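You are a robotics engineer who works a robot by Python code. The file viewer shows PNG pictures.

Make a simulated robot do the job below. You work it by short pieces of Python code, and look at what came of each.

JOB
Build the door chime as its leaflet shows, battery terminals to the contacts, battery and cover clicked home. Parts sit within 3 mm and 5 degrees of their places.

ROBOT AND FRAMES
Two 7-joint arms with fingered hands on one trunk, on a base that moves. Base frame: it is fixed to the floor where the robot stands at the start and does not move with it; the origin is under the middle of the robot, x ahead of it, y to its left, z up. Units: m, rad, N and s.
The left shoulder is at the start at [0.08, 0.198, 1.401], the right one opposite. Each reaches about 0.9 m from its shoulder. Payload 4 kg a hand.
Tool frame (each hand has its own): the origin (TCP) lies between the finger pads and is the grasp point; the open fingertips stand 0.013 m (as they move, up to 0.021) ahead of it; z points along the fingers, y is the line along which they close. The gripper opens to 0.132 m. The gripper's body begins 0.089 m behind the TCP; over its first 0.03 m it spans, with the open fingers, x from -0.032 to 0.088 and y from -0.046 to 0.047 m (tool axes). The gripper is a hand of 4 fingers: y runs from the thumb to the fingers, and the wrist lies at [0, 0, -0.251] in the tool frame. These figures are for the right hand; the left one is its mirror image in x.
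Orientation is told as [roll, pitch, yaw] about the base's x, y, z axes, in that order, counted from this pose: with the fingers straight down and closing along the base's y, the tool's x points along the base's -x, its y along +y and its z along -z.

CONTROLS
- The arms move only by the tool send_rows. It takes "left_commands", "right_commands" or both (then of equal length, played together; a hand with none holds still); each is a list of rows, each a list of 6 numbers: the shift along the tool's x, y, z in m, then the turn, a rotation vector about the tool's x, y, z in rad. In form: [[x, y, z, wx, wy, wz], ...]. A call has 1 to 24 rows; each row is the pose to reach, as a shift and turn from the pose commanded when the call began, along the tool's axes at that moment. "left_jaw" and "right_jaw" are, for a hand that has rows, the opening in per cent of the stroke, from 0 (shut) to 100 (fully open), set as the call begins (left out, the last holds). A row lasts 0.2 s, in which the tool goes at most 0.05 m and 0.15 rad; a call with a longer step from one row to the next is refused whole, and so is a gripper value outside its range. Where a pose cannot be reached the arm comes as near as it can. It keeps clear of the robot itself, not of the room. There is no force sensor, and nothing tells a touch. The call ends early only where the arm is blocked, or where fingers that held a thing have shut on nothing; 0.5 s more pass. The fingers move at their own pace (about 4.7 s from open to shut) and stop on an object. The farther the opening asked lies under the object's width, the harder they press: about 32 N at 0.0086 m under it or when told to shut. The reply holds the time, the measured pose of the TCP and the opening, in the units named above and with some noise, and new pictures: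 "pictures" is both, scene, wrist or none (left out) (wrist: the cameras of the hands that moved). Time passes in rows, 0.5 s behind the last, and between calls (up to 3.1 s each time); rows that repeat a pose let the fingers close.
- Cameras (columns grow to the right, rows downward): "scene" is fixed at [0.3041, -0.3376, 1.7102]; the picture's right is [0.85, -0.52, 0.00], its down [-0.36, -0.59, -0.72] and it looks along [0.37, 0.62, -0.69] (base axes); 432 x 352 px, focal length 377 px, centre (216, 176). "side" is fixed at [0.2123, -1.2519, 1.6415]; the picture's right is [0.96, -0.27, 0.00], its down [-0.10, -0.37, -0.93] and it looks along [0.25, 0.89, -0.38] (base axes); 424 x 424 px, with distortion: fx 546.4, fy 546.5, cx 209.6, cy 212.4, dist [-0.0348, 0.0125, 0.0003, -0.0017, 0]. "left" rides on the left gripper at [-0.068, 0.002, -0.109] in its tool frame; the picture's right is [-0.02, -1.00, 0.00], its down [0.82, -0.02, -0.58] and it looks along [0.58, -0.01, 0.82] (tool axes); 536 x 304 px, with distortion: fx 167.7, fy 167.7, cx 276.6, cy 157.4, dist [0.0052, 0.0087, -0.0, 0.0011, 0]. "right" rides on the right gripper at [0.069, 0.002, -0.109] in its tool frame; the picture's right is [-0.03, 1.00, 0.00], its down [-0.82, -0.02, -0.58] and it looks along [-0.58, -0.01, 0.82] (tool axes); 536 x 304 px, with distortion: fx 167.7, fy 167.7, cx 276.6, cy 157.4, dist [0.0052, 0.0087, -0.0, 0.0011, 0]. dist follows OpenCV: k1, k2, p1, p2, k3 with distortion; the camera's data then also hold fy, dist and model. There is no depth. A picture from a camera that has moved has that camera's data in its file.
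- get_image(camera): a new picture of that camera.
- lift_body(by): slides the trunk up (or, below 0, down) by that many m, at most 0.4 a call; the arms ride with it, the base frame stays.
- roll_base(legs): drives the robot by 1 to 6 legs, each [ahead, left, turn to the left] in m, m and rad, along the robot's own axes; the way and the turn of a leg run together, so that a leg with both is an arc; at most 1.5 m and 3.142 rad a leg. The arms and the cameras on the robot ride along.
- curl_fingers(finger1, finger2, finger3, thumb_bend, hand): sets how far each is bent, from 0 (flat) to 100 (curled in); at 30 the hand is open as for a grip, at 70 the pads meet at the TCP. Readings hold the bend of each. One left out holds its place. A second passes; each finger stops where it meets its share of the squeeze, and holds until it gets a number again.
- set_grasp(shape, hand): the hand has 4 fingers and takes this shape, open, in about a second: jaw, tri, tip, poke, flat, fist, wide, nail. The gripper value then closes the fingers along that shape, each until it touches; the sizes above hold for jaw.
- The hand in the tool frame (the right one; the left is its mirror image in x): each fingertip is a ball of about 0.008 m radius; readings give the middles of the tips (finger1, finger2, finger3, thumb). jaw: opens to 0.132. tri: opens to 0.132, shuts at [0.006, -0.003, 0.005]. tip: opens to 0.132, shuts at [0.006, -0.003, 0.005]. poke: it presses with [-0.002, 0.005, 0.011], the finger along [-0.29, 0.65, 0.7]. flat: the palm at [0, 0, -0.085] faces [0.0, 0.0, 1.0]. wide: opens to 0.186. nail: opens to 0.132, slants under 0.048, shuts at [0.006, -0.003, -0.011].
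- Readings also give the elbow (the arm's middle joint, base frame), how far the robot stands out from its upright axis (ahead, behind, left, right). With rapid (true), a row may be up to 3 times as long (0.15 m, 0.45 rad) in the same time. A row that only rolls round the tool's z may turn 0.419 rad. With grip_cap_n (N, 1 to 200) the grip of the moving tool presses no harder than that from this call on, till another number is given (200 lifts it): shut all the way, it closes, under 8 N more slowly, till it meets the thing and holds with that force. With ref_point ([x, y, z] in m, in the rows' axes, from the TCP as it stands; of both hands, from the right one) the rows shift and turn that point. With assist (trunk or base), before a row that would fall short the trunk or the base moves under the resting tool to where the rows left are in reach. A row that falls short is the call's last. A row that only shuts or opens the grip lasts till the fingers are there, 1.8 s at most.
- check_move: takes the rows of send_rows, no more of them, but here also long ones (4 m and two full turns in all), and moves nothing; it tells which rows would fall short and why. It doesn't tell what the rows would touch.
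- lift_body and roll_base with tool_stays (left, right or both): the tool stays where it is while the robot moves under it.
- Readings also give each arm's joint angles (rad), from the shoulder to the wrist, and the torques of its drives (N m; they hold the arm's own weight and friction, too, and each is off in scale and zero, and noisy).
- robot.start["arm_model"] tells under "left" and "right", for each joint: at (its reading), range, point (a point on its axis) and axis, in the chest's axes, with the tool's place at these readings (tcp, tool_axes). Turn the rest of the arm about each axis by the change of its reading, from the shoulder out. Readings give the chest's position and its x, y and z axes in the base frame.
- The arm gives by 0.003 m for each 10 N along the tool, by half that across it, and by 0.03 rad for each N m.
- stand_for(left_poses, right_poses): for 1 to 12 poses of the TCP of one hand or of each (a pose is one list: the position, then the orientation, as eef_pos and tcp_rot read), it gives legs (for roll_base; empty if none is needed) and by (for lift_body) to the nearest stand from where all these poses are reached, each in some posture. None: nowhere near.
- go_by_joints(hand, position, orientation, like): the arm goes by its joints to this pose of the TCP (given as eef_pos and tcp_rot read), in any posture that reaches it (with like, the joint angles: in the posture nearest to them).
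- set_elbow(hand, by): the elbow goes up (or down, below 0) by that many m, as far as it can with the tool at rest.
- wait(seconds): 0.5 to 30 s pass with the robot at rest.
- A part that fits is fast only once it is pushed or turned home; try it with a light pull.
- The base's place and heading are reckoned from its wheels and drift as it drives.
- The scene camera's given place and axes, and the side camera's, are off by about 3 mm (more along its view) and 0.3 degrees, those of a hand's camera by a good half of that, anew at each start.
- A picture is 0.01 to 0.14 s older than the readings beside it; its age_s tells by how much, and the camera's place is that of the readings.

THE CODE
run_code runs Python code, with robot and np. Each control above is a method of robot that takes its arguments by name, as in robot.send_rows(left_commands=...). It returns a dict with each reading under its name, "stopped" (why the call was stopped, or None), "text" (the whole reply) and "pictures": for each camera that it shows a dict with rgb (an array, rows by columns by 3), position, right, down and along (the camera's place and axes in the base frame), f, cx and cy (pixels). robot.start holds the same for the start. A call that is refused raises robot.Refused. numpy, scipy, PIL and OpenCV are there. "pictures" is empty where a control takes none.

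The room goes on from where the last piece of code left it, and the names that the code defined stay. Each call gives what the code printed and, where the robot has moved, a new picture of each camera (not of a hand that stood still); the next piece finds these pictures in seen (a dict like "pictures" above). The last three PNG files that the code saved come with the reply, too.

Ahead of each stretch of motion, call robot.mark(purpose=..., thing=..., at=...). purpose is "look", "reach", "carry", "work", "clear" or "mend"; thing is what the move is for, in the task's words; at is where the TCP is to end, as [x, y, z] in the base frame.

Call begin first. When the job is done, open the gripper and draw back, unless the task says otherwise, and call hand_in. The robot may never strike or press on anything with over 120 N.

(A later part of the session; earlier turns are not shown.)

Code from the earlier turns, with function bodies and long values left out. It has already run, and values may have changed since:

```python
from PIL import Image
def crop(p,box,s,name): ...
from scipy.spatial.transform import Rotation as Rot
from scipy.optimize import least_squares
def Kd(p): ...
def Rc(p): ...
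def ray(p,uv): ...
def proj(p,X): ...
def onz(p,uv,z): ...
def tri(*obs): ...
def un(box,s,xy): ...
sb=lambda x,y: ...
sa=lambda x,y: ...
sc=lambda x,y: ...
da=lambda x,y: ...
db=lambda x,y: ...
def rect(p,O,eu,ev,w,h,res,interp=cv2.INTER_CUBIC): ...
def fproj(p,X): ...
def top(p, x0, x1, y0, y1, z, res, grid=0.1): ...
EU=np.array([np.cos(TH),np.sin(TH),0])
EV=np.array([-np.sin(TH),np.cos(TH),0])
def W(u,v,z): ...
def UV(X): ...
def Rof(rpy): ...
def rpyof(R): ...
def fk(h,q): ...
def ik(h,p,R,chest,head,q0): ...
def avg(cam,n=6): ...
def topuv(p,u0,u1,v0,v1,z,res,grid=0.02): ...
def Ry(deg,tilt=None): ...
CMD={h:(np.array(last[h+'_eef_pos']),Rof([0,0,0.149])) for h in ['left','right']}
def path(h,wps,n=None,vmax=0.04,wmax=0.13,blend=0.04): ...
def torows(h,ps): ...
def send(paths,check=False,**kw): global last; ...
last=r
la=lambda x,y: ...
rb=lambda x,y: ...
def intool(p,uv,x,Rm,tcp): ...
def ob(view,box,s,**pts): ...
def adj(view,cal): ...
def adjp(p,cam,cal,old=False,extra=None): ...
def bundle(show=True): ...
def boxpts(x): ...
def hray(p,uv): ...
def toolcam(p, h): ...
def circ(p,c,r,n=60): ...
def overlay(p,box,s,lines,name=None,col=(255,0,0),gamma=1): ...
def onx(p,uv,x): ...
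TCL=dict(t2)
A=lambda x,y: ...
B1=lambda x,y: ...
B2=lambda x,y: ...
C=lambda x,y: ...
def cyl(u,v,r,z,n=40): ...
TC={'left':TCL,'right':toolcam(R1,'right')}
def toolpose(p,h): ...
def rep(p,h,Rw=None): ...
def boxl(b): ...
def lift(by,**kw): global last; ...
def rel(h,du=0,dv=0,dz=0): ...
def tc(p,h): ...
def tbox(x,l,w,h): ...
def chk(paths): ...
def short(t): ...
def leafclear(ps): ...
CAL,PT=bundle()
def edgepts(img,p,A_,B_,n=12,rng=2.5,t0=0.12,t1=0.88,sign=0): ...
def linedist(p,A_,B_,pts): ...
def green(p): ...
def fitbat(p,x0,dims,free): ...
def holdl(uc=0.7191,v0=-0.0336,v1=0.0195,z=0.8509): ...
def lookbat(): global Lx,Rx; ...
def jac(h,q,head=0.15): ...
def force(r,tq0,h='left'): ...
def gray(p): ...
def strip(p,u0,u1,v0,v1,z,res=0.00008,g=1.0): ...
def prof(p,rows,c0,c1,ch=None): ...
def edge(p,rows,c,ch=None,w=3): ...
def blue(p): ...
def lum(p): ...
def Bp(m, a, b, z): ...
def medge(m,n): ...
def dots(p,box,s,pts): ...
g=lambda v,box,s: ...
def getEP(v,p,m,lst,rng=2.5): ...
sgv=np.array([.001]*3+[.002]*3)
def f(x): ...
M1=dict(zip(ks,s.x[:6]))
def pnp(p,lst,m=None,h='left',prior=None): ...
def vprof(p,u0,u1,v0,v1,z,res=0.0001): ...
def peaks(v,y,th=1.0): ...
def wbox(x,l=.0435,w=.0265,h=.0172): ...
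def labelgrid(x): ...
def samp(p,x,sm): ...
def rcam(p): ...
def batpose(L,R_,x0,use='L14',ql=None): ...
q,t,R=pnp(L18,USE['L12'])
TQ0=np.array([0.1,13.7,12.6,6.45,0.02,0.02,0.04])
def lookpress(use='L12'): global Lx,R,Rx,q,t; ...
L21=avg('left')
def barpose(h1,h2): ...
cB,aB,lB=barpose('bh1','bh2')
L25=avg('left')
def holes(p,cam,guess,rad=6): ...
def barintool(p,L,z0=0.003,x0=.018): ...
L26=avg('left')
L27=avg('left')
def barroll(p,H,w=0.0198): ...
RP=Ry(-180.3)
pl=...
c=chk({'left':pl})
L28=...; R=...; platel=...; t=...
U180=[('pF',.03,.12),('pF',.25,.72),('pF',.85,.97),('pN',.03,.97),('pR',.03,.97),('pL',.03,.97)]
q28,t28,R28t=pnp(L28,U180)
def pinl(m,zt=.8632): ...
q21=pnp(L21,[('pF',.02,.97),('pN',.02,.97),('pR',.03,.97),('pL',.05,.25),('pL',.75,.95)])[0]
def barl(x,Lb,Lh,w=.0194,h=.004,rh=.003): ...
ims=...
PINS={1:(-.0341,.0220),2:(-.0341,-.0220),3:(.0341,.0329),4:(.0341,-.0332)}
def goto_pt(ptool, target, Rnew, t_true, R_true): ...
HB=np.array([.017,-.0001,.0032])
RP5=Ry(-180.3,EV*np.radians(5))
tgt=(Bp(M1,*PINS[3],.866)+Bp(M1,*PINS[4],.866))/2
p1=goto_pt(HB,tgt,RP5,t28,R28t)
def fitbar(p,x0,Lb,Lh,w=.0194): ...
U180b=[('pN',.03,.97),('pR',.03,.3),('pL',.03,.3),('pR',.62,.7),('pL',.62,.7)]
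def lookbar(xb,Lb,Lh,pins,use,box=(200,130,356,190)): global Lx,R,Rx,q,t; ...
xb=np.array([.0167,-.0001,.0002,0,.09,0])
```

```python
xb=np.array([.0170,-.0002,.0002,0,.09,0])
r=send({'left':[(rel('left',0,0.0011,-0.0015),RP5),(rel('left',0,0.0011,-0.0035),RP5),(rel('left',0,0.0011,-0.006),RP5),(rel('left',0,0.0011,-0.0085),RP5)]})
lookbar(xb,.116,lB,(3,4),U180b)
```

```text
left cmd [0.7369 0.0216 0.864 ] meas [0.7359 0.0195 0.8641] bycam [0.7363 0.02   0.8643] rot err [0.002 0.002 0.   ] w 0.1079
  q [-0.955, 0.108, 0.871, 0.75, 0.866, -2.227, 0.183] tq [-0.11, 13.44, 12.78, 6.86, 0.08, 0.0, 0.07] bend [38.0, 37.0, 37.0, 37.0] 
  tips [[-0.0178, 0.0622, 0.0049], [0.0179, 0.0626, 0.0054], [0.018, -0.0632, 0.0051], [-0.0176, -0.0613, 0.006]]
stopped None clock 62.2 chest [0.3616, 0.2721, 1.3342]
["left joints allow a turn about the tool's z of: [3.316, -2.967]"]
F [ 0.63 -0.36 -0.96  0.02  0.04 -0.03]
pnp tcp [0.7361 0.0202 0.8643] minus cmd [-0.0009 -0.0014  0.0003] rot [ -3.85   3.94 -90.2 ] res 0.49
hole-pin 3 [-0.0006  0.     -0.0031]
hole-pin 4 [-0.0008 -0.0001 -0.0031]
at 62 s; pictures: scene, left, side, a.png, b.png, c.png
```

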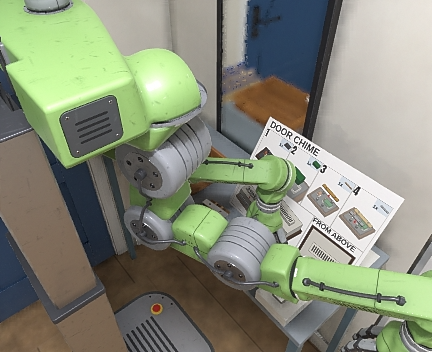

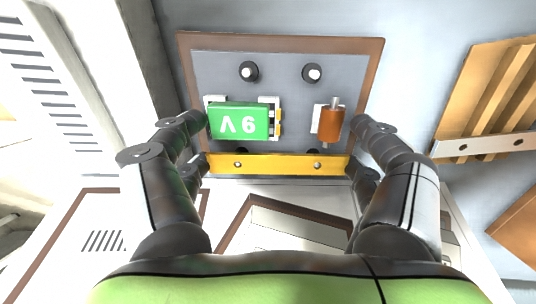

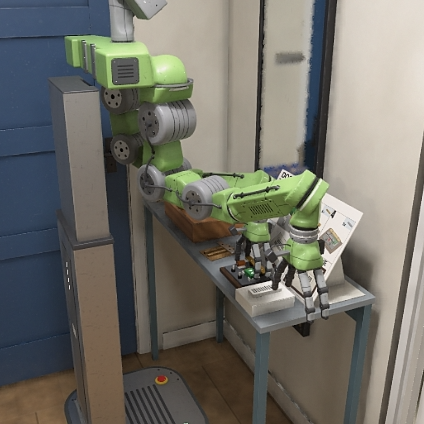

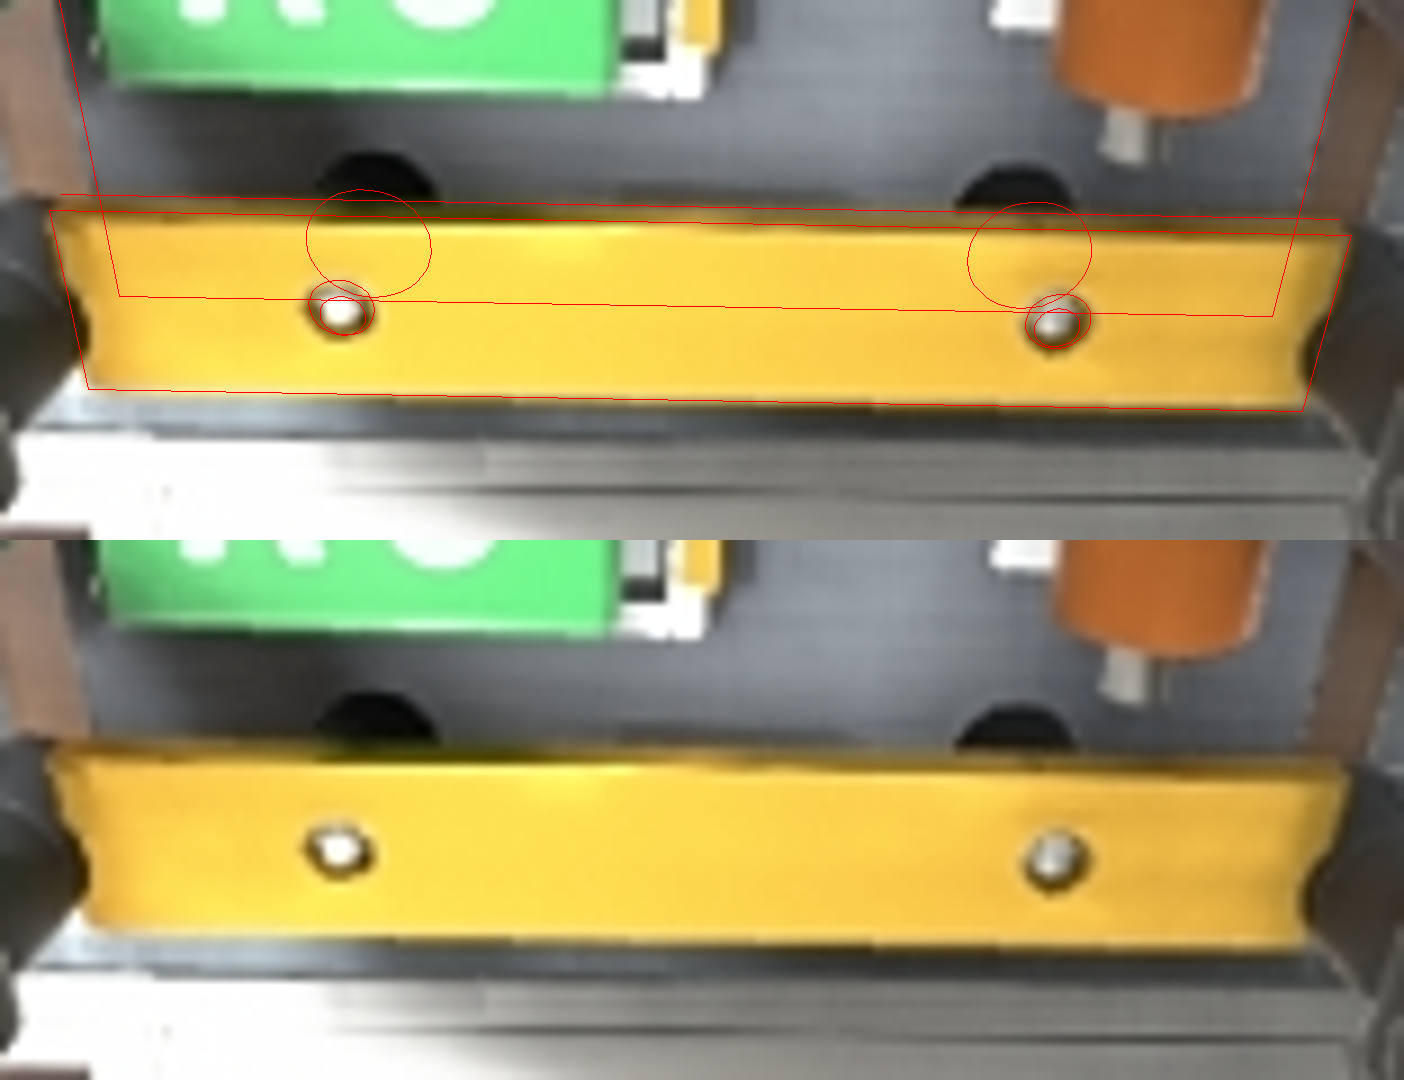

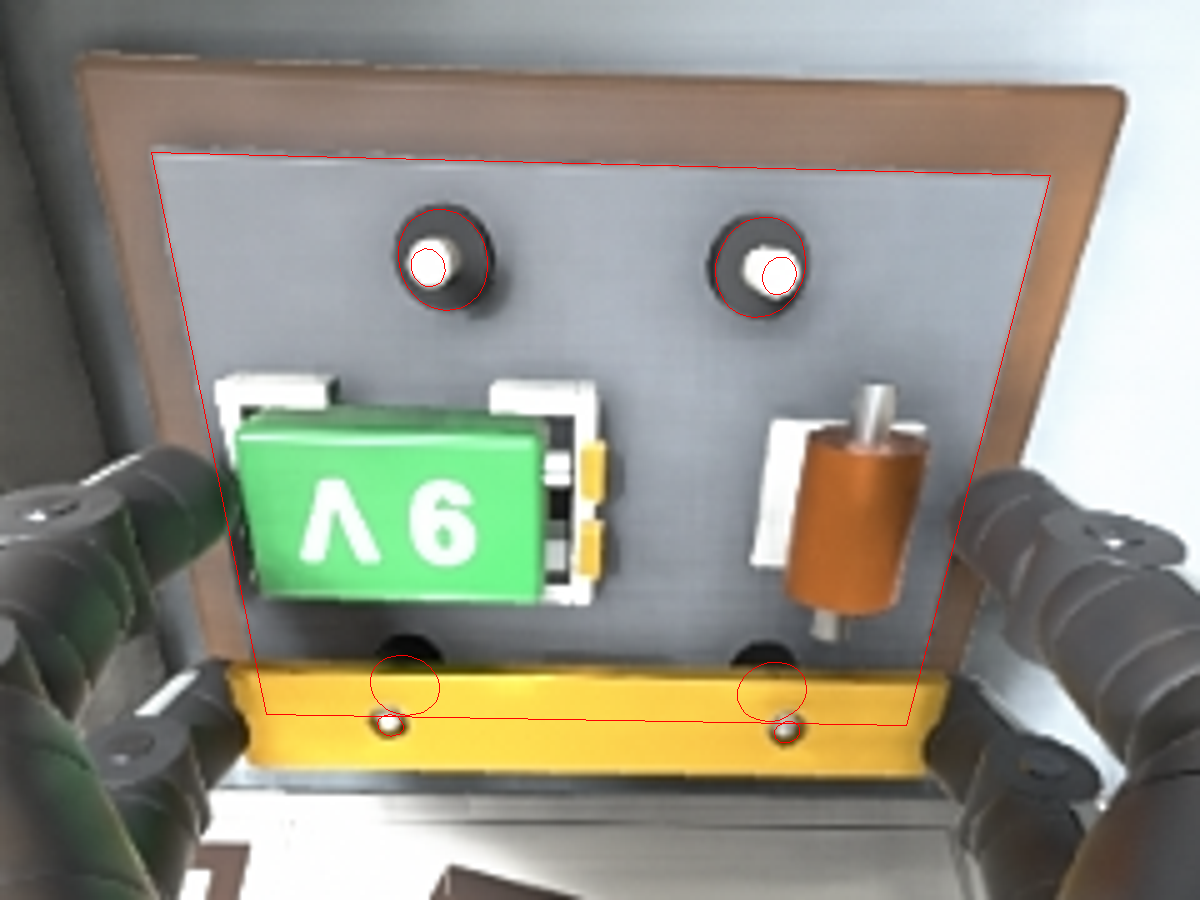

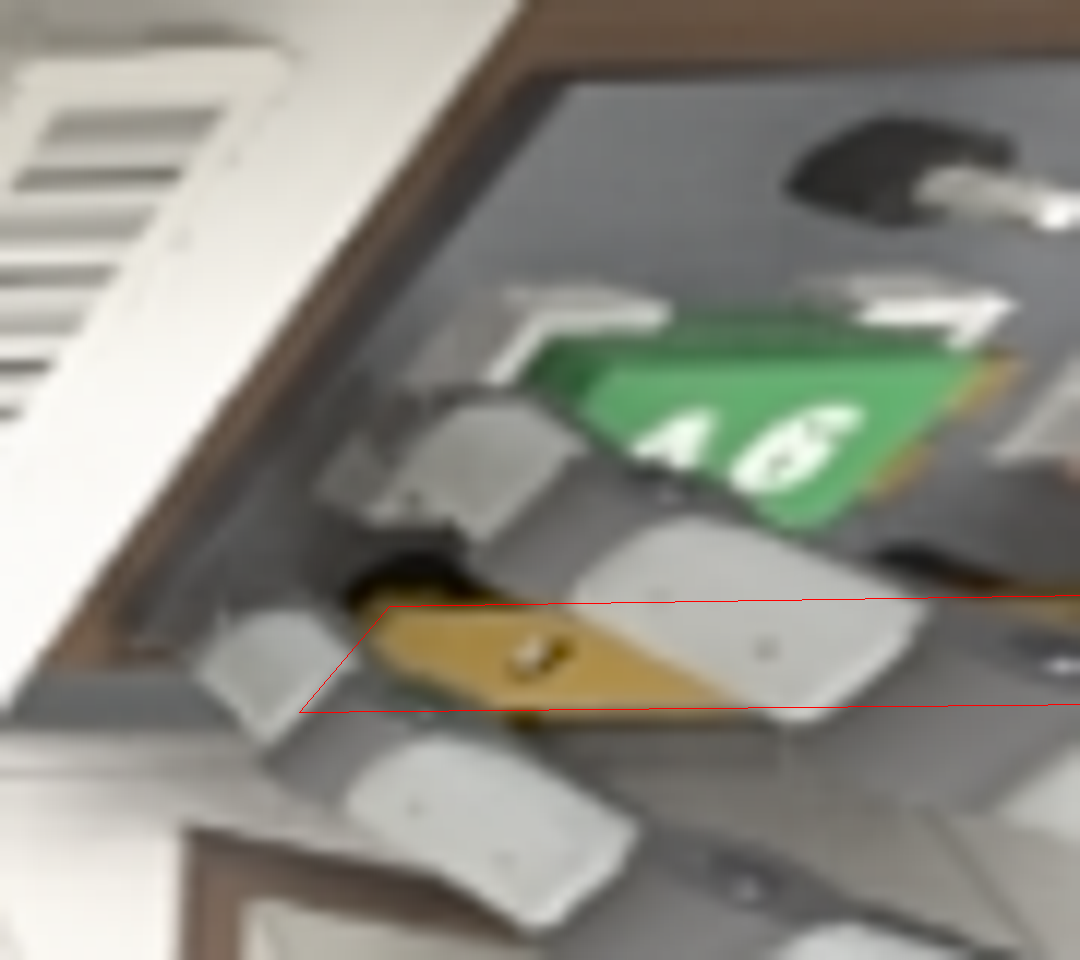

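```python
r=send({'left':[(rel('left',0.0002,-0.0001,-0.003),RP5),(rel('left',0.0002,-0.0001,-0.0062),RP5)]});print('F',force(r,TQ0))
robot.mark(purpose='clear',thing='brass bar',at=list(W(.735,.022,.89)))
r=send({'left':[CMD['left'],(rel('left',0,0,0.008),RP5),(rel('left',0,0.002,0.024),Ry(-180.3,EV*.06)),(rel('left',-0.001,0.008,0.034),Ry(-180,EV*.04))]},left_jaw=95)
L31=avg('left');R31=avg('right');q,t,R=pnp(L31,[('pN',.03,.97),('pR',.03,.6),('pL',.03,.6)])
def seated(a,Lb,Lh,z=.8527):
    return [[Bp(M1,a+sa*.0097,sb*Lb/2,z) for sa,sb in [(1,1),(1,-1),(-1,-1),(-1,1),(1,1)]]]
overlay(q,(180,20,380,180),6,seated(.0341,.116,lB)+pinl(M1,.8628)[1::2],'a.png')
overlay(rcam(R31),(446,105,536,185),12,seated(.0341,.116,lB),'b.png',gamma=0.7)
```

```text
left cmd [0.7371 0.0215 0.8578] meas [0.7382 0.0196 0.8577] bycam [0.7354 0.021  0.8598] rot err [0.002 0.002 0.   ] w 0.1081
  q [-0.951, 0.113, 0.853, 0.75, 0.853, -2.206, 0.166] tq [0.47, 12.87, 11.99, 6.45, -0.12, -0.1, 0.01] bend [37.0, 37.0, 37.0, 37.0] 
  tips [[-0.0182, 0.0628, 0.0051], [0.0179, 0.0626, 0.0054], [0.0176, -0.062, 0.0047], [-0.0176, -0.0613, 0.006]]
stopped None clock 63.1 chest [0.3614, 0.2719, 1.3342]
["left joints allow a turn about the tool's z of: [3.316, -2.967]"]
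F [-0.36 -0.61  0.79  0.05  0.    0.02]
left cmd [0.7361 0.0295 0.8918] meas [0.7352 0.0283 0.8899] bycam [0.7343 0.0282 0.8915] rot err [0.002 0.005 0.002] w 0.1232
  q [-0.965, 0.037, 0.953, 0.826, 0.895, -2.328, 0.264] tq [0.1, 12.39, 13.2, 5.72, -0.12, 0.15, 0.04] bend [32.0, 35.0, 35.0, 33.0] 
  tips [[-0.0185, 0.0709, 0.0052], [0.0172, 0.0644, 0.007], [0.0179, -0.0645, 0.0065], [-0.0186, -0.071, 0.0057]]
stopped None clock 64.8 chest [0.361, 0.2726, 1.3342]
["left joints allow a turn about the tool's z of: [3.491, -2.967]"]
pnp tcp [0.7352 0.0294 0.8908] minus cmd [-0.001  -0.     -0.0011] rot [ -1.85   2.09 -89.67] res 0.26
at 66 s; pictures: scene, left, side, a.png, b.png
```

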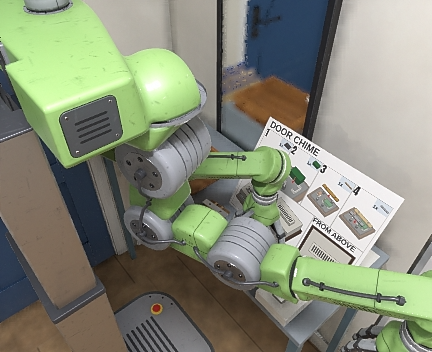

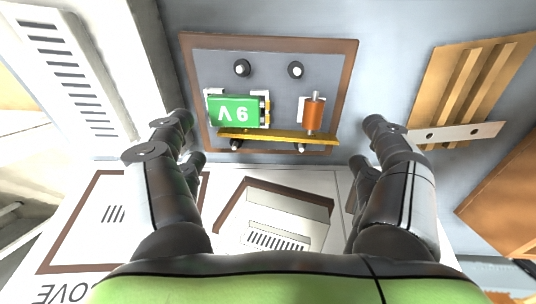

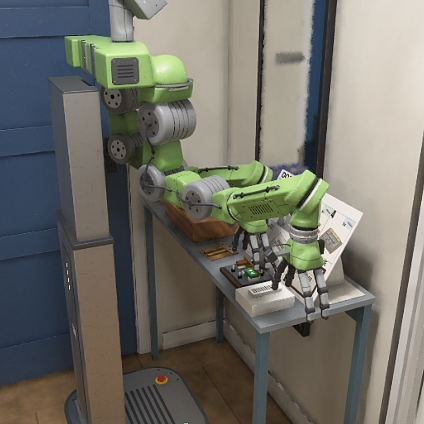

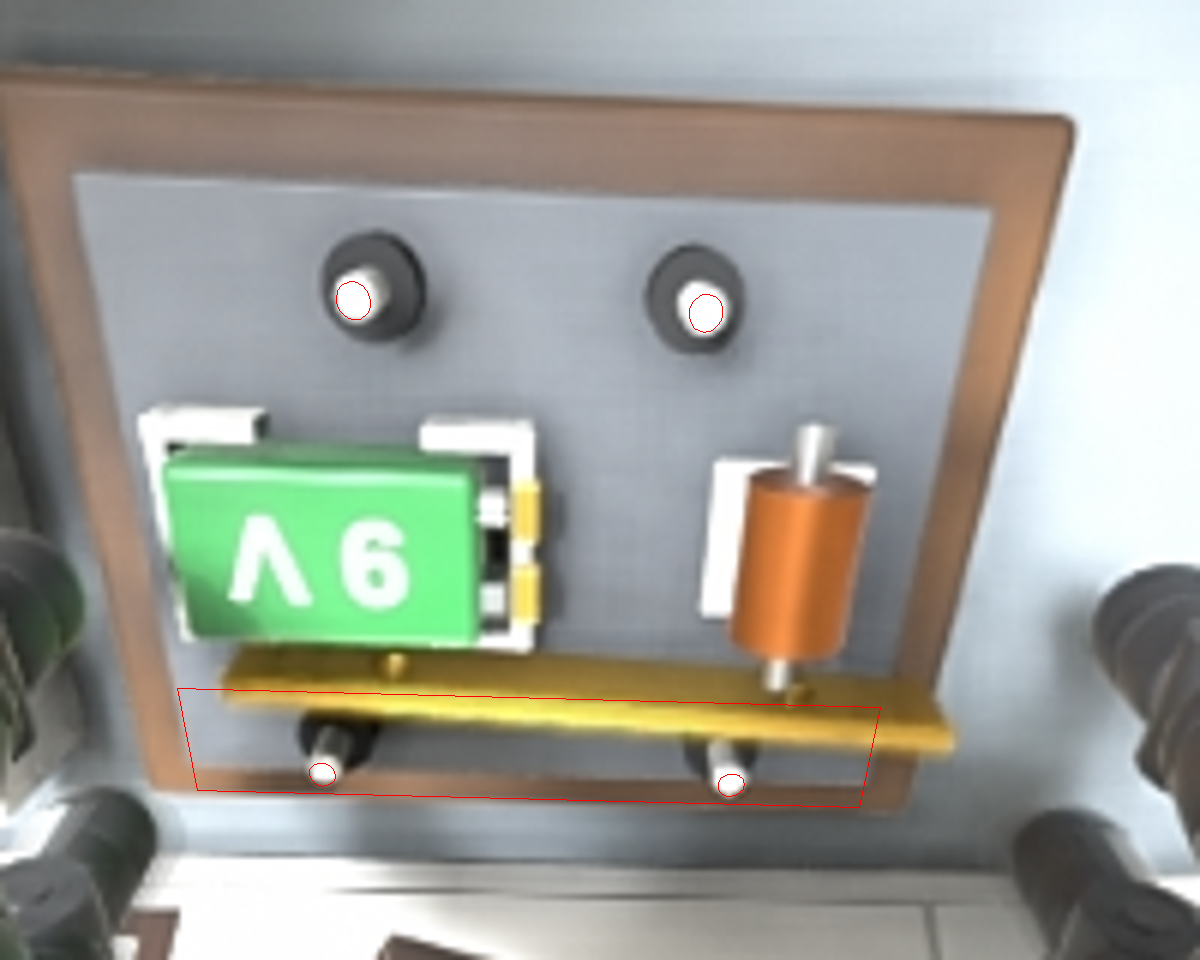

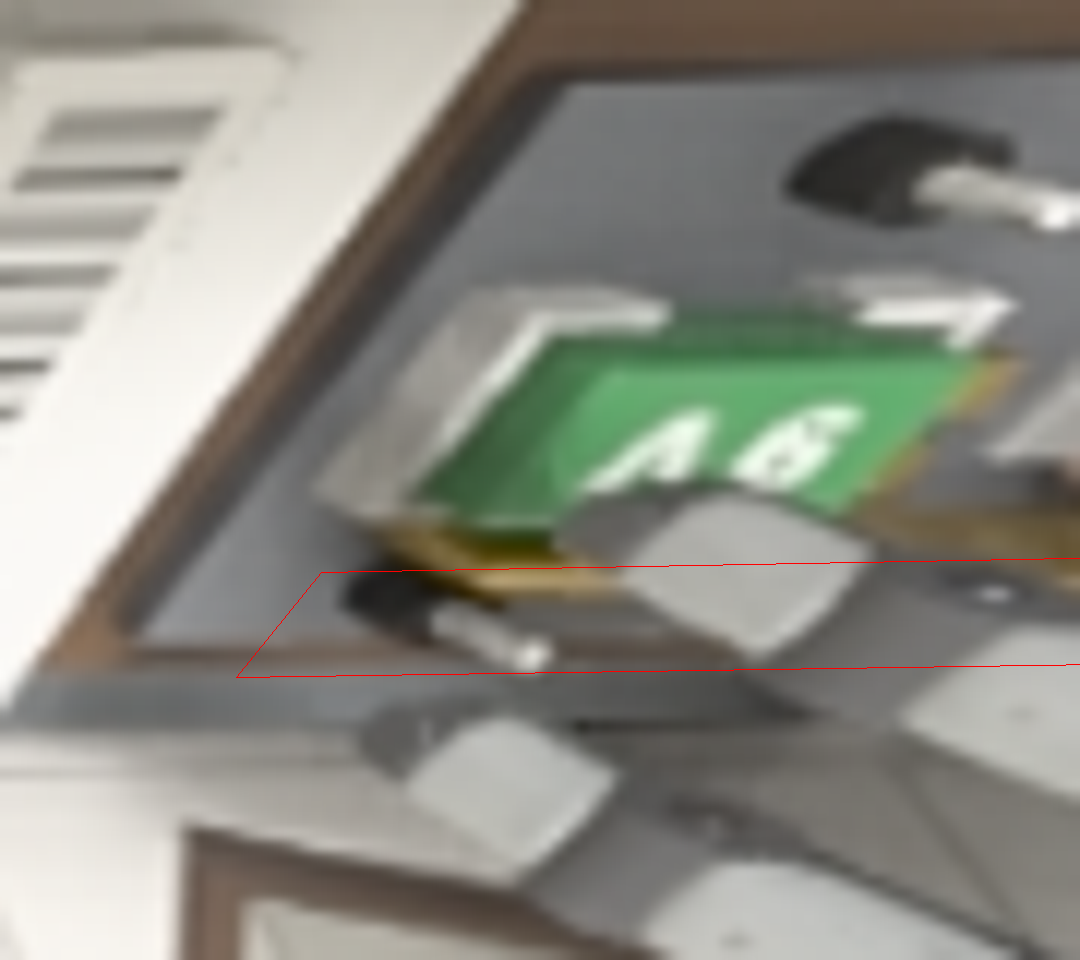

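```python
L32=avg('left');R32=avg('right');q32,t32,R32t=pnp(L32,[('pN',.03,.97),('pR',.03,.97),('pL',.03,.6),('pF',.25,.72)])
def wbar(x,Lb=.1155,w=.0194,h=.003,Lh=.0662):
    R=Rot.from_euler('yxz',[x[3],x[4],x[5]]).as_matrix();T=lambda a,b,c:W(*(x[:3]+R@[a,b,c]));tt=np.linspace(0,2*np.pi,30)
    P_={(a,b,c):T(a*w/2,b*Lb/2,c*h/2) for a in(1,-1) for b in (1,-1) for c in (1,-1)}
    return P_,[[P_[1,1,c],P_[1,-1,c],P_[-1,-1,c],P_[-1,1,c],P_[1,1,c]] for c in (1,-1)]+[[T(.003*np.cos(a),s*Lh/2+.003*np.sin(a),h/2) for a in tt] for s in (1,-1)]
x0=np.array([.7425,.0305,.8514,-np.pi/2,0,-.02])
a=overlay(q32,(205,115,350,165),10,[],gamma=.7);b=overlay(q32,(205,115,350,165),10,wbar(x0)[1],gamma=.7)
Image.fromarray(np.vstack([np.array(a),np.array(b)])).save('a.png')
qr=rcam(R32);a=overlay(qr,(456,135,536,170),16,[],gamma=0.6);b=overlay(qr,(456,135,536,170),16,wbar(x0)[1],gamma=0.6)
Image.fromarray(np.vstack([np.array(a),np.array(b)])).save('b.png')
overlay(avg('side'),(216,245,280,292),18,[],'c.png',gamma=0.7)
```

```text
pnp tcp [0.7352 0.0295 0.8905] minus cmd [-0.0009  0.0001 -0.0014] rot [ -1.85   2.21 -89.61] res 0.31
at 66 s; pictures: a.png, b.png, c.png
```

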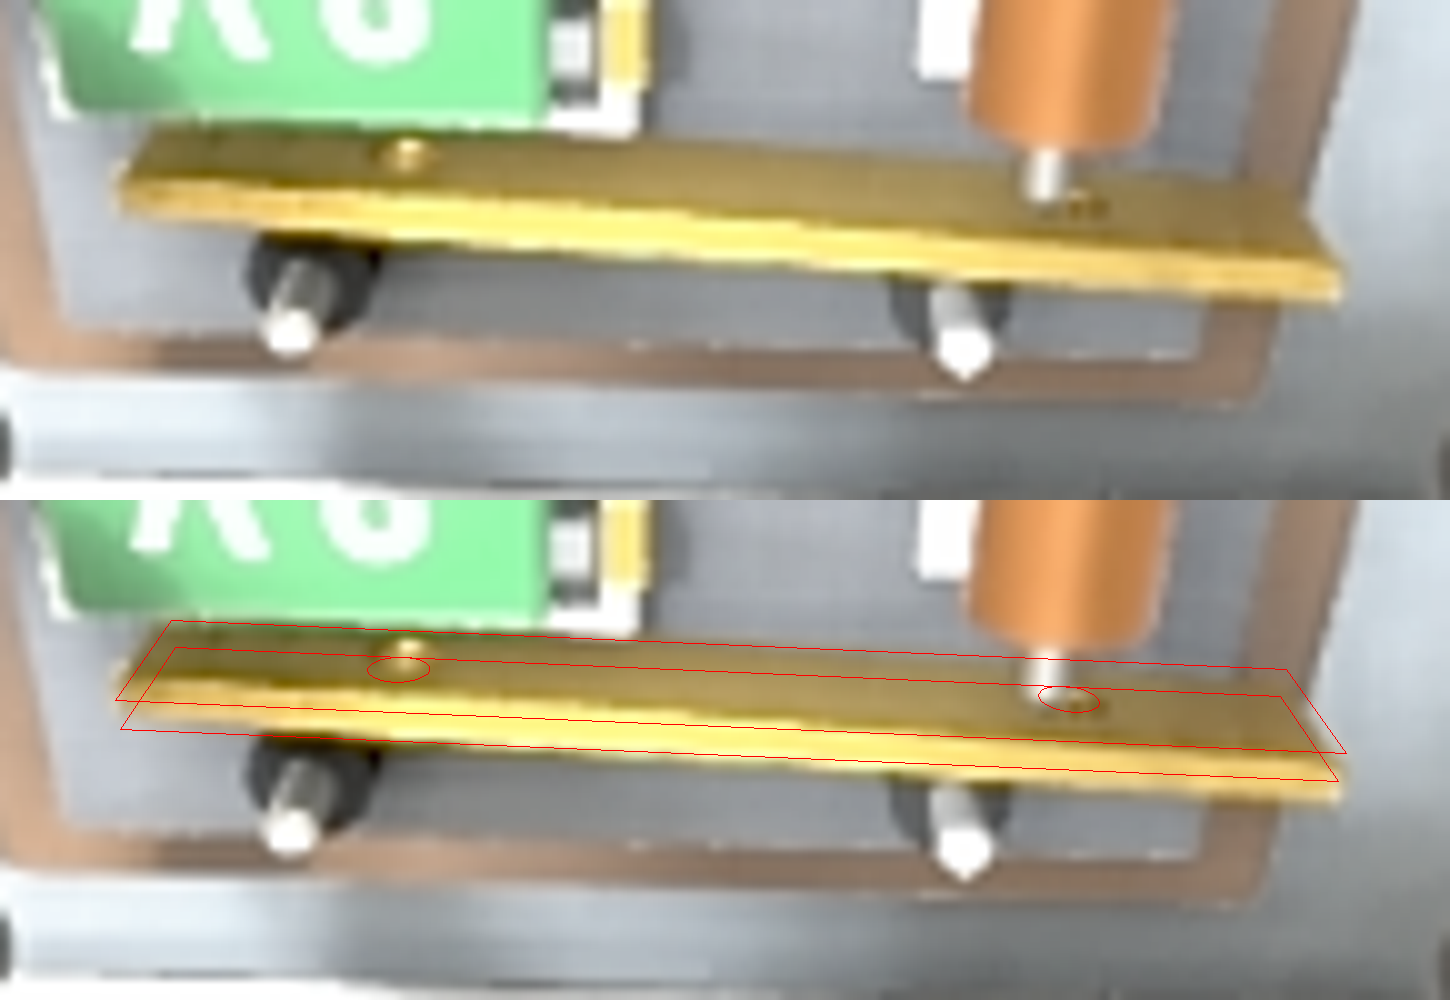

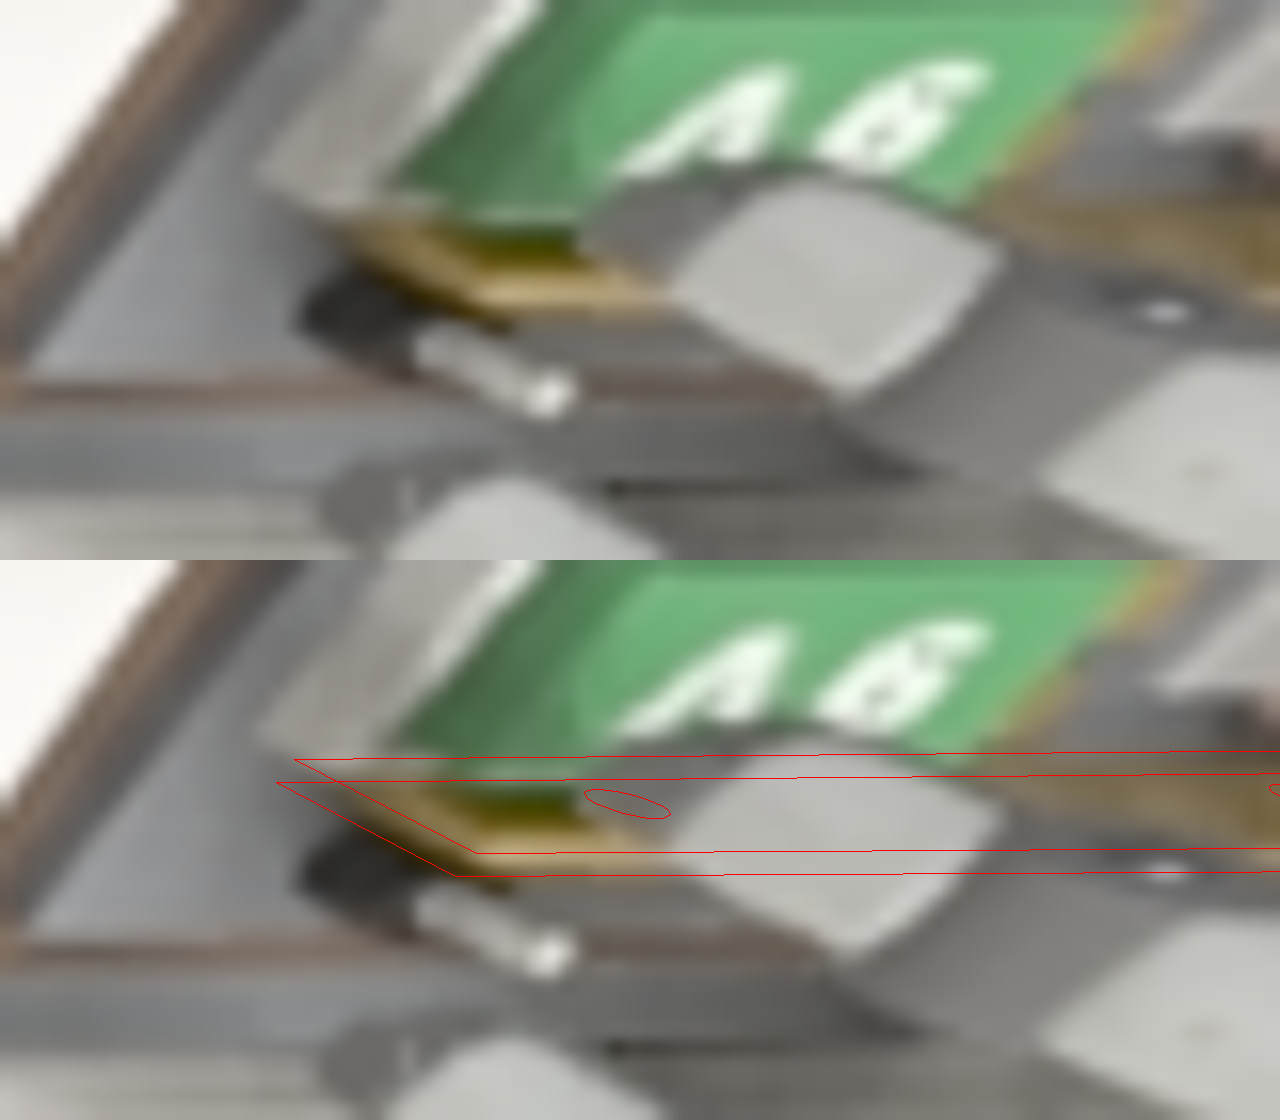

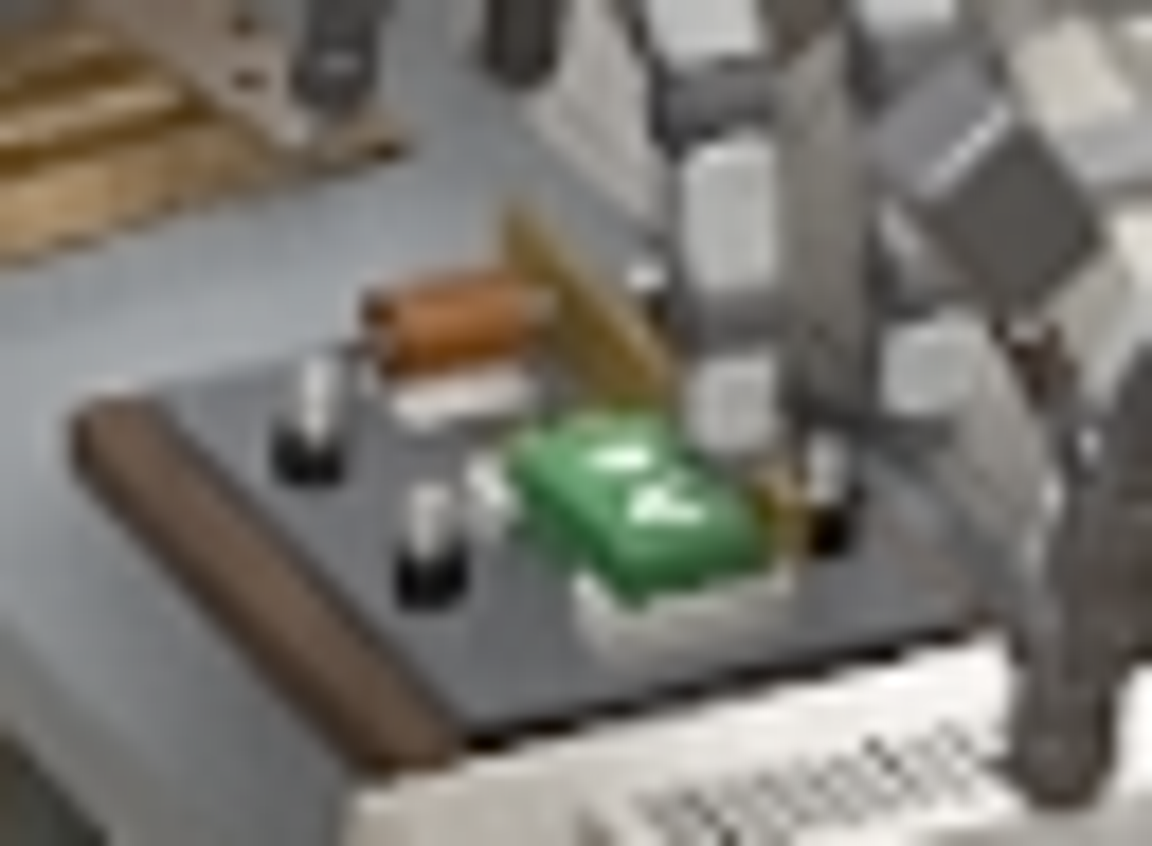

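```python
A21=lambda x,y:(q21,un((220,70),10,(x,y)));A28=lambda x,y:(q28,un((215,40),9,(x,y)))
for n,a,b in [('plunger near',A21(706,900),A28(1022,420)),('plunger far',A21(362,897),A28(945,818))]:
    X,e=tri(a,b);print(n,UV(X),e)
for xy in [(897,600),(1090,600),(872,740),(1055,740)]: print('coil',UV(onz(*A28(*xy),.857)))
for xy in [(858,472),(822,708),(1108,478)]: print('block',UV(onz(*A28(*xy),.849)))
for xy in [(585,515),(575,730)]: print('contact',UV(onz(*A28(*xy),.856)))
A32=lambda x,y:un((205,115),10,(x,y));B32=lambda x,y:un((456,135),16,(x,y))
oo=[(q32,(1,-1,1),A32(118,178)),(q32,(1,-1,-1),A32(123,212)),(q32,(1,1,1),A32(1342,268)),(q32,(1,1,-1),A32(1338,302)),(q32,(-1,1,1),A32(1290,190)),(qr,(1,-1,1),B32(492,285)),(qr,(1,-1,-1),B32(472,310))]
def f(x):
    P_,l=wbar(x);return np.concatenate([fproj(p,P_[k])[0]-uv for p,k,uv in oo]+[fproj(q32,np.mean(l[3][:-1],0))[0]-A32(408,155),fproj(q32,np.mean(l[2][:-1],0))[0]-A32(1078,205),[(x[2]-.8514)*2000,x[4]*100]])
s=least_squares(f,x0,x_scale='jac');XB=s.x;print(XB[:3],np.degrees(XB[3:]),s.fun.round(1))
yawB=np.degrees(XB[5]);RG=Ry(-90+yawB)
```

```text
plunger near [0.6998 0.0599 0.8551] [array([-0.36,  0.3 ]), array([-0.35, -0.62])]
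plunger far [0.7396 0.0606 0.8537] [array([ 0.09, -0.09]), array([0.09, 0.14])]
coil [0.7158 0.0512 0.857 ]
coil [0.7154 0.0691 0.857 ]
coil [0.7296 0.0509 0.857 ]
coil [0.7293 0.0689 0.857 ]
block [0.7064 0.0476 0.849 ]
block [0.7296 0.0471 0.849 ]
block [0.7065 0.0711 0.849 ]
contact [0.7089 0.022  0.856 ]
contact [0.7296 0.0217 0.856 ]
[0.7424 0.0311 0.8514] [-89.8386   0.0641  -3.0162] [ 0.2  0.3  0.  -0.1  0.5  0.4  0.  -0.3 -0.2 -0.4  0.2 -0.4  0.1 -0.6 -0.3  0.4 -0.5  0.4 -0.1  0.1]
at 66 s; pictures: none, as the robot has not moved
```

```python
robot.mark(purpose='mend',thing='brass bar',at=list(W(.7439,.059,.8625)))
r=send({'left':path('left',[(W(.743,.054,.893),Ry(-105)),(W(.7450,.0598,.884),RG)],wmax=.14)},left_jaw=11)
L33=avg('left');U90b=[('pN',.03,.7),('pR',.03,.97),('pF',.03,.5)]
q,t,R=pnp(L33,U90b);q,t,R=pnp(L33,U90b)
overlay(q,(200,0,400,190),5,wbar(XB)[1]+platel(M1)+pinl(M1,.8628)[1::2],'a.png')
```

```text
left cmd [0.745  0.0598 0.884 ] meas [0.7427 0.0582 0.8832] bycam [0.7423 0.0561 0.8839] rot err [ 0.003  0.    -0.002] w 0.0144
  q [-0.932, -0.161, 1.243, 0.656, 0.754, -2.164, 1.632] tq [-0.34, 10.96, 12.62, 6.65, -0.01, -0.03, 0.02] bend [66.0, 66.0, 66.0, 66.0] 
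  tips [[-0.0182, 0.0153, 0.0047], [0.0186, 0.0151, 0.0046], [0.0172, -0.0151, 0.0048], [-0.0181, -0.0162, 0.0049]]
stopped None clock 68.7 chest [0.3613, 0.2724, 1.3342]
["left joints allow a turn about the tool's z of: [4.887, -1.396]"]
pnp tcp [0.7434 0.056  0.8847] minus cmd [-0.0016 -0.0038  0.0007] rot [ 0.21 -0.13 -2.84] res 0.07
pnp tcp [0.7434 0.056  0.8847] minus cmd [-0.0016 -0.0038  0.0007] rot [ 0.21 -0.13 -2.84] res 0.07
at 69 s; pictures: scene, left, side, a.png
```

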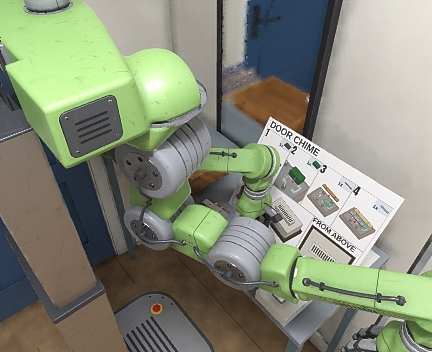

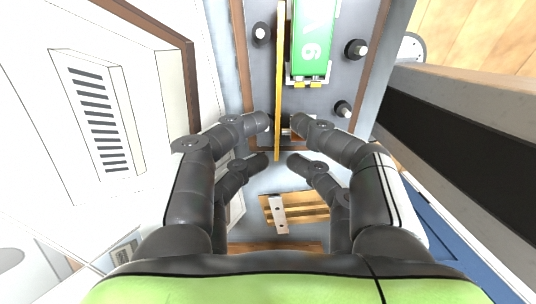

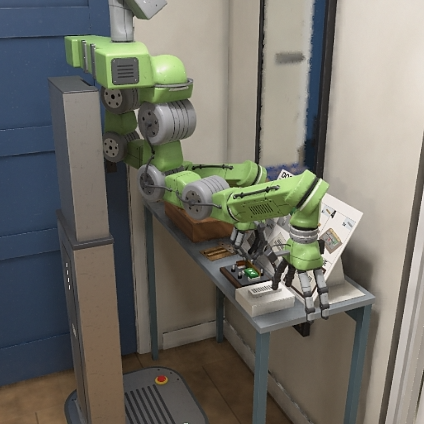

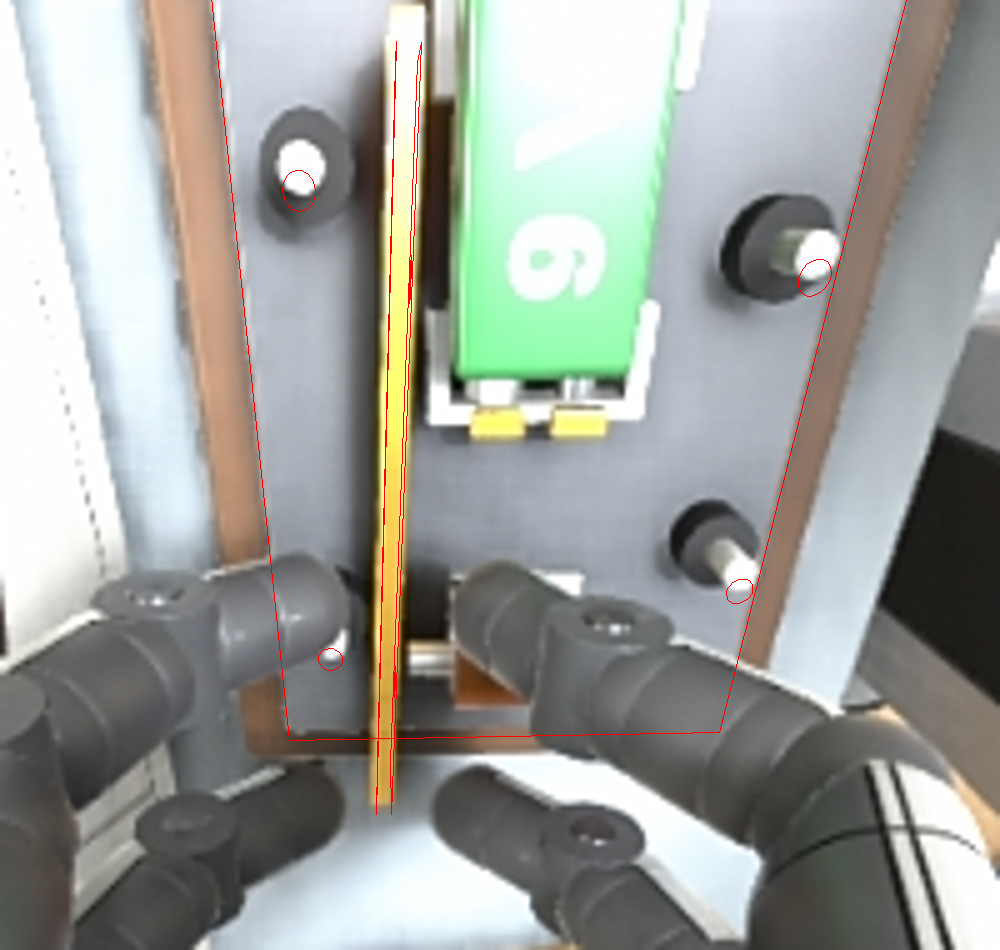

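```python
def pnp(p,lst,pts=(),m=None,h='left'):
    m=M1 if m is None else m;ex=np.zeros(6)
    pf=lambda x:[(fproj(adjp(p,h,CAL,False,x*sgv),X)[0]-uv)/0.25 for X,uv in pts]
    if len(pts): ex=least_squares(lambda x:np.concatenate([x]+pf(x)),ex).x
    for it in range(3):
        EPx=getEP('x',adjp(p,h,CAL,False,ex*sgv),m,lst,rng=3.5 if it==0 else 2)
        s=least_squares(lambda x:np.concatenate([x]+pf(x)+[linedist(adjp(p,h,CAL,False,x*sgv),*medge(m,n),e)/0.3 for v,n,e in EPx]),ex,loss='soft_l1');ex=s.x
    q=adjp(p,h,CAL,False,ex*sgv);R=Rc(q)@Rc(TC[h]).T;t=q['position']-R@TC[h]['position']
    print('pnp tcp',UV(t),'minus cmd',UV(t-CMD[h][0]),'rot-cmd',np.degrees(UV(Rot.from_matrix(R@CMD[h][1].T).as_rotvec())).round(2),'res',np.median(np.abs(s.fun[6:])).round(2))
    return q,t,R
PIN=lambda i:Bp(M1,*PINS[i],.8625)
q,t,R=pnp(L33,[('pN',.2,.7),('pF',.2,.5)],[(PIN(i),un((200,0),5,xy)) for i,xy in [(4,(301,167)),(2,(817,254)),(1,(738,575))]])
d=W(.7439,.0590,.8625)-t;print(UV(d))
r=send({'left':[(CMD['left'][0]+d*[1,1,k],RG) for k in (.3,.72,1)]});print('F',force(r,TQ0))
L34=avg('left');q=adjp(L34,'left',CAL);rep(L34,'left')
overlay(q,(200,0,400,200),5,pinl(M1,.8628)[1::2],'a.png',gamma=.8)
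```

```text
pnp tcp [0.7434 0.0585 0.8849] minus cmd [-0.0016 -0.0013  0.0009] rot-cmd [ 0.23 -0.15  0.15] res 0.76
[ 0.0005  0.0005 -0.0224]
left cmd [0.7455 0.0603 0.8616] meas [0.7438 0.059  0.8598] bycam [0.7443 0.058  0.8611] rot err [ 0.005  0.002 -0.002] w 0.0144
  q [-0.93, -0.147, 1.178, 0.66, 0.712, -2.093, 1.587] tq [0.2, 11.22, 12.4, 6.26, -0.07, 0.04, 0.0] bend [66.0, 66.0, 66.0, 66.0] 
  tips [[-0.0182, 0.0153, 0.0047], [0.0186, 0.0151, 0.0046], [0.0172, -0.0151, 0.0048], [-0.0181, -0.0162, 0.0049]]
stopped None clock 69.7 chest [0.3614, 0.2723, 1.3342]
["left joints allow a turn about the tool's z of: [4.887, -1.396]"]
F [-0.17 -0.29  1.82  0.09  0.07  0.03]
true tcp [0.7441 0.0576 0.861 ] minus cmd [-0.0014 -0.0026 -0.0006] rot(uvz) deg [ 0.29 -0.01  0.03]
at 70 s; pictures: scene, left, side, a.png
```

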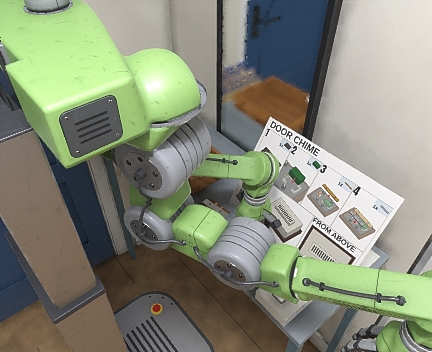

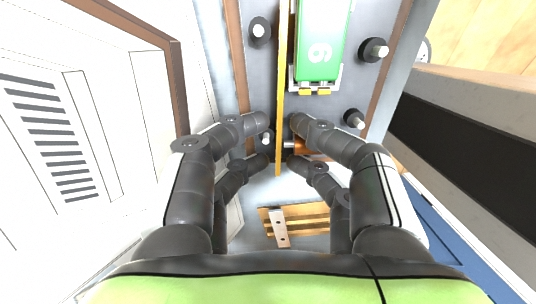

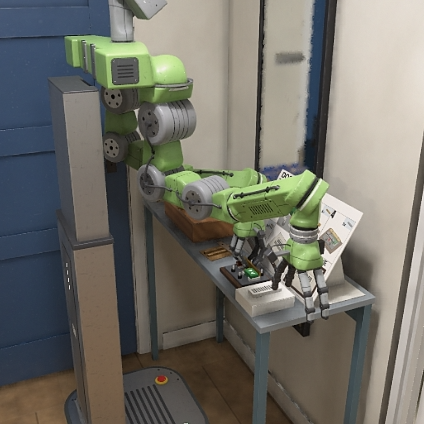

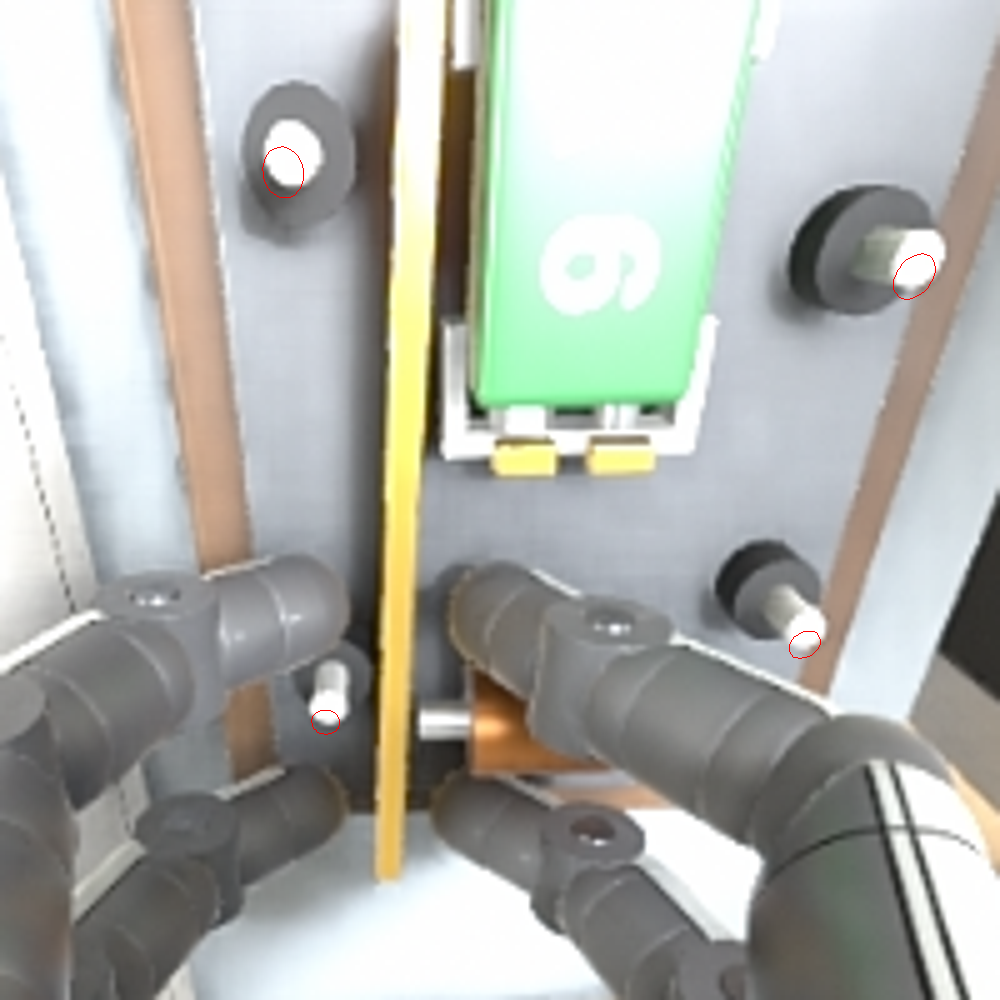

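```python
r=send({'left':[CMD['left']]},left_jaw=0,grip_cap_n=12)
L35=avg('left',2)
r=send({'left':[(rel('left',0.0003,0,z),RG) for z in (.005,.015,.028)]})
L36=avg('left',3);rep(L36,'left')
Image.fromarray(np.hstack([np.array(overlay(p,(215,0,355,200),5,[],gamma=.8)) for p in (L35,L36)])).save('a.png')
overlay(avg('right',3),(436,115,536,205),11,[],'b.png',gamma=.6)
RD=Ry(-90+aB,(EV*np.cos(np.radians(aB))-EU*np.sin(np.radians(aB)))*np.radians(25))
pD=W(.681,.2055,.8345)-RD@[-.028,0,.0205]
pl=path('left',[(W(.735,.10,.90),RG),(pD+W(0,-.005,.04),RD),(pD+W(0,0,.008),RD)],vmax=.03,blend=.025)
print(len(pl),chk({'left':pl}),UV(pD))
```

```text
left cmd [0.7455 0.0603 0.8616] meas [0.7439 0.0588 0.8601] bycam [0.7444 0.0575 0.8613] rot err [ 0.003  0.    -0.002] w 0.0008
  q [-0.93, -0.148, 1.18, 0.661, 0.71, -2.091, 1.585] tq [0.49, 10.78, 11.9, 5.78, -0.22, -0.36, -0.01] bend [70.0, 70.0, 70.0, 70.0] 
  tips [[-0.0176, 0.0076, 0.0059], [0.0173, 0.0066, 0.0055], [0.0181, -0.0086, 0.0048], [-0.0177, -0.0068, 0.0046]]
stopped None clock 71.1 chest [0.3614, 0.272, 1.3342]
["left joints allow a turn about the tool's z of: [4.887, -1.396]"]
left cmd [0.7458 0.0603 0.8896] meas [0.7448 0.0605 0.8882] bycam [0.745  0.0592 0.8898] rot err [ 0.005 -0.001 -0.002] w 0.0004
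  q [-0.927, -0.168, 1.265, 0.648, 0.759, -2.175, 1.632] tq [-0.14, 11.93, 12.51, 6.22, 0.1, -0.08, 0.1] bend [70.0, 71.0, 70.0, 70.0] 
  tips [[-0.0176, 0.0076, 0.0059], [0.0173, 0.0066, 0.0055], [0.0181, -0.0086, 0.0048], [-0.0177, -0.0068, 0.0046]]
stopped None clock 72.2 chest [0.3612, 0.2724, 1.3342]
["left joints allow a turn about the tool's z of: [5.061, -1.396]"]
true tcp [0.7449 0.0588 0.8897] minus cmd [-0.0009 -0.0015  0.0001] rot(uvz) deg [ 0.24 -0.21  0.01]
10 every row is in reach [0.6861 0.2344 0.8531]
at 72 s; pictures: scene, left, side, a.png, b.png
```

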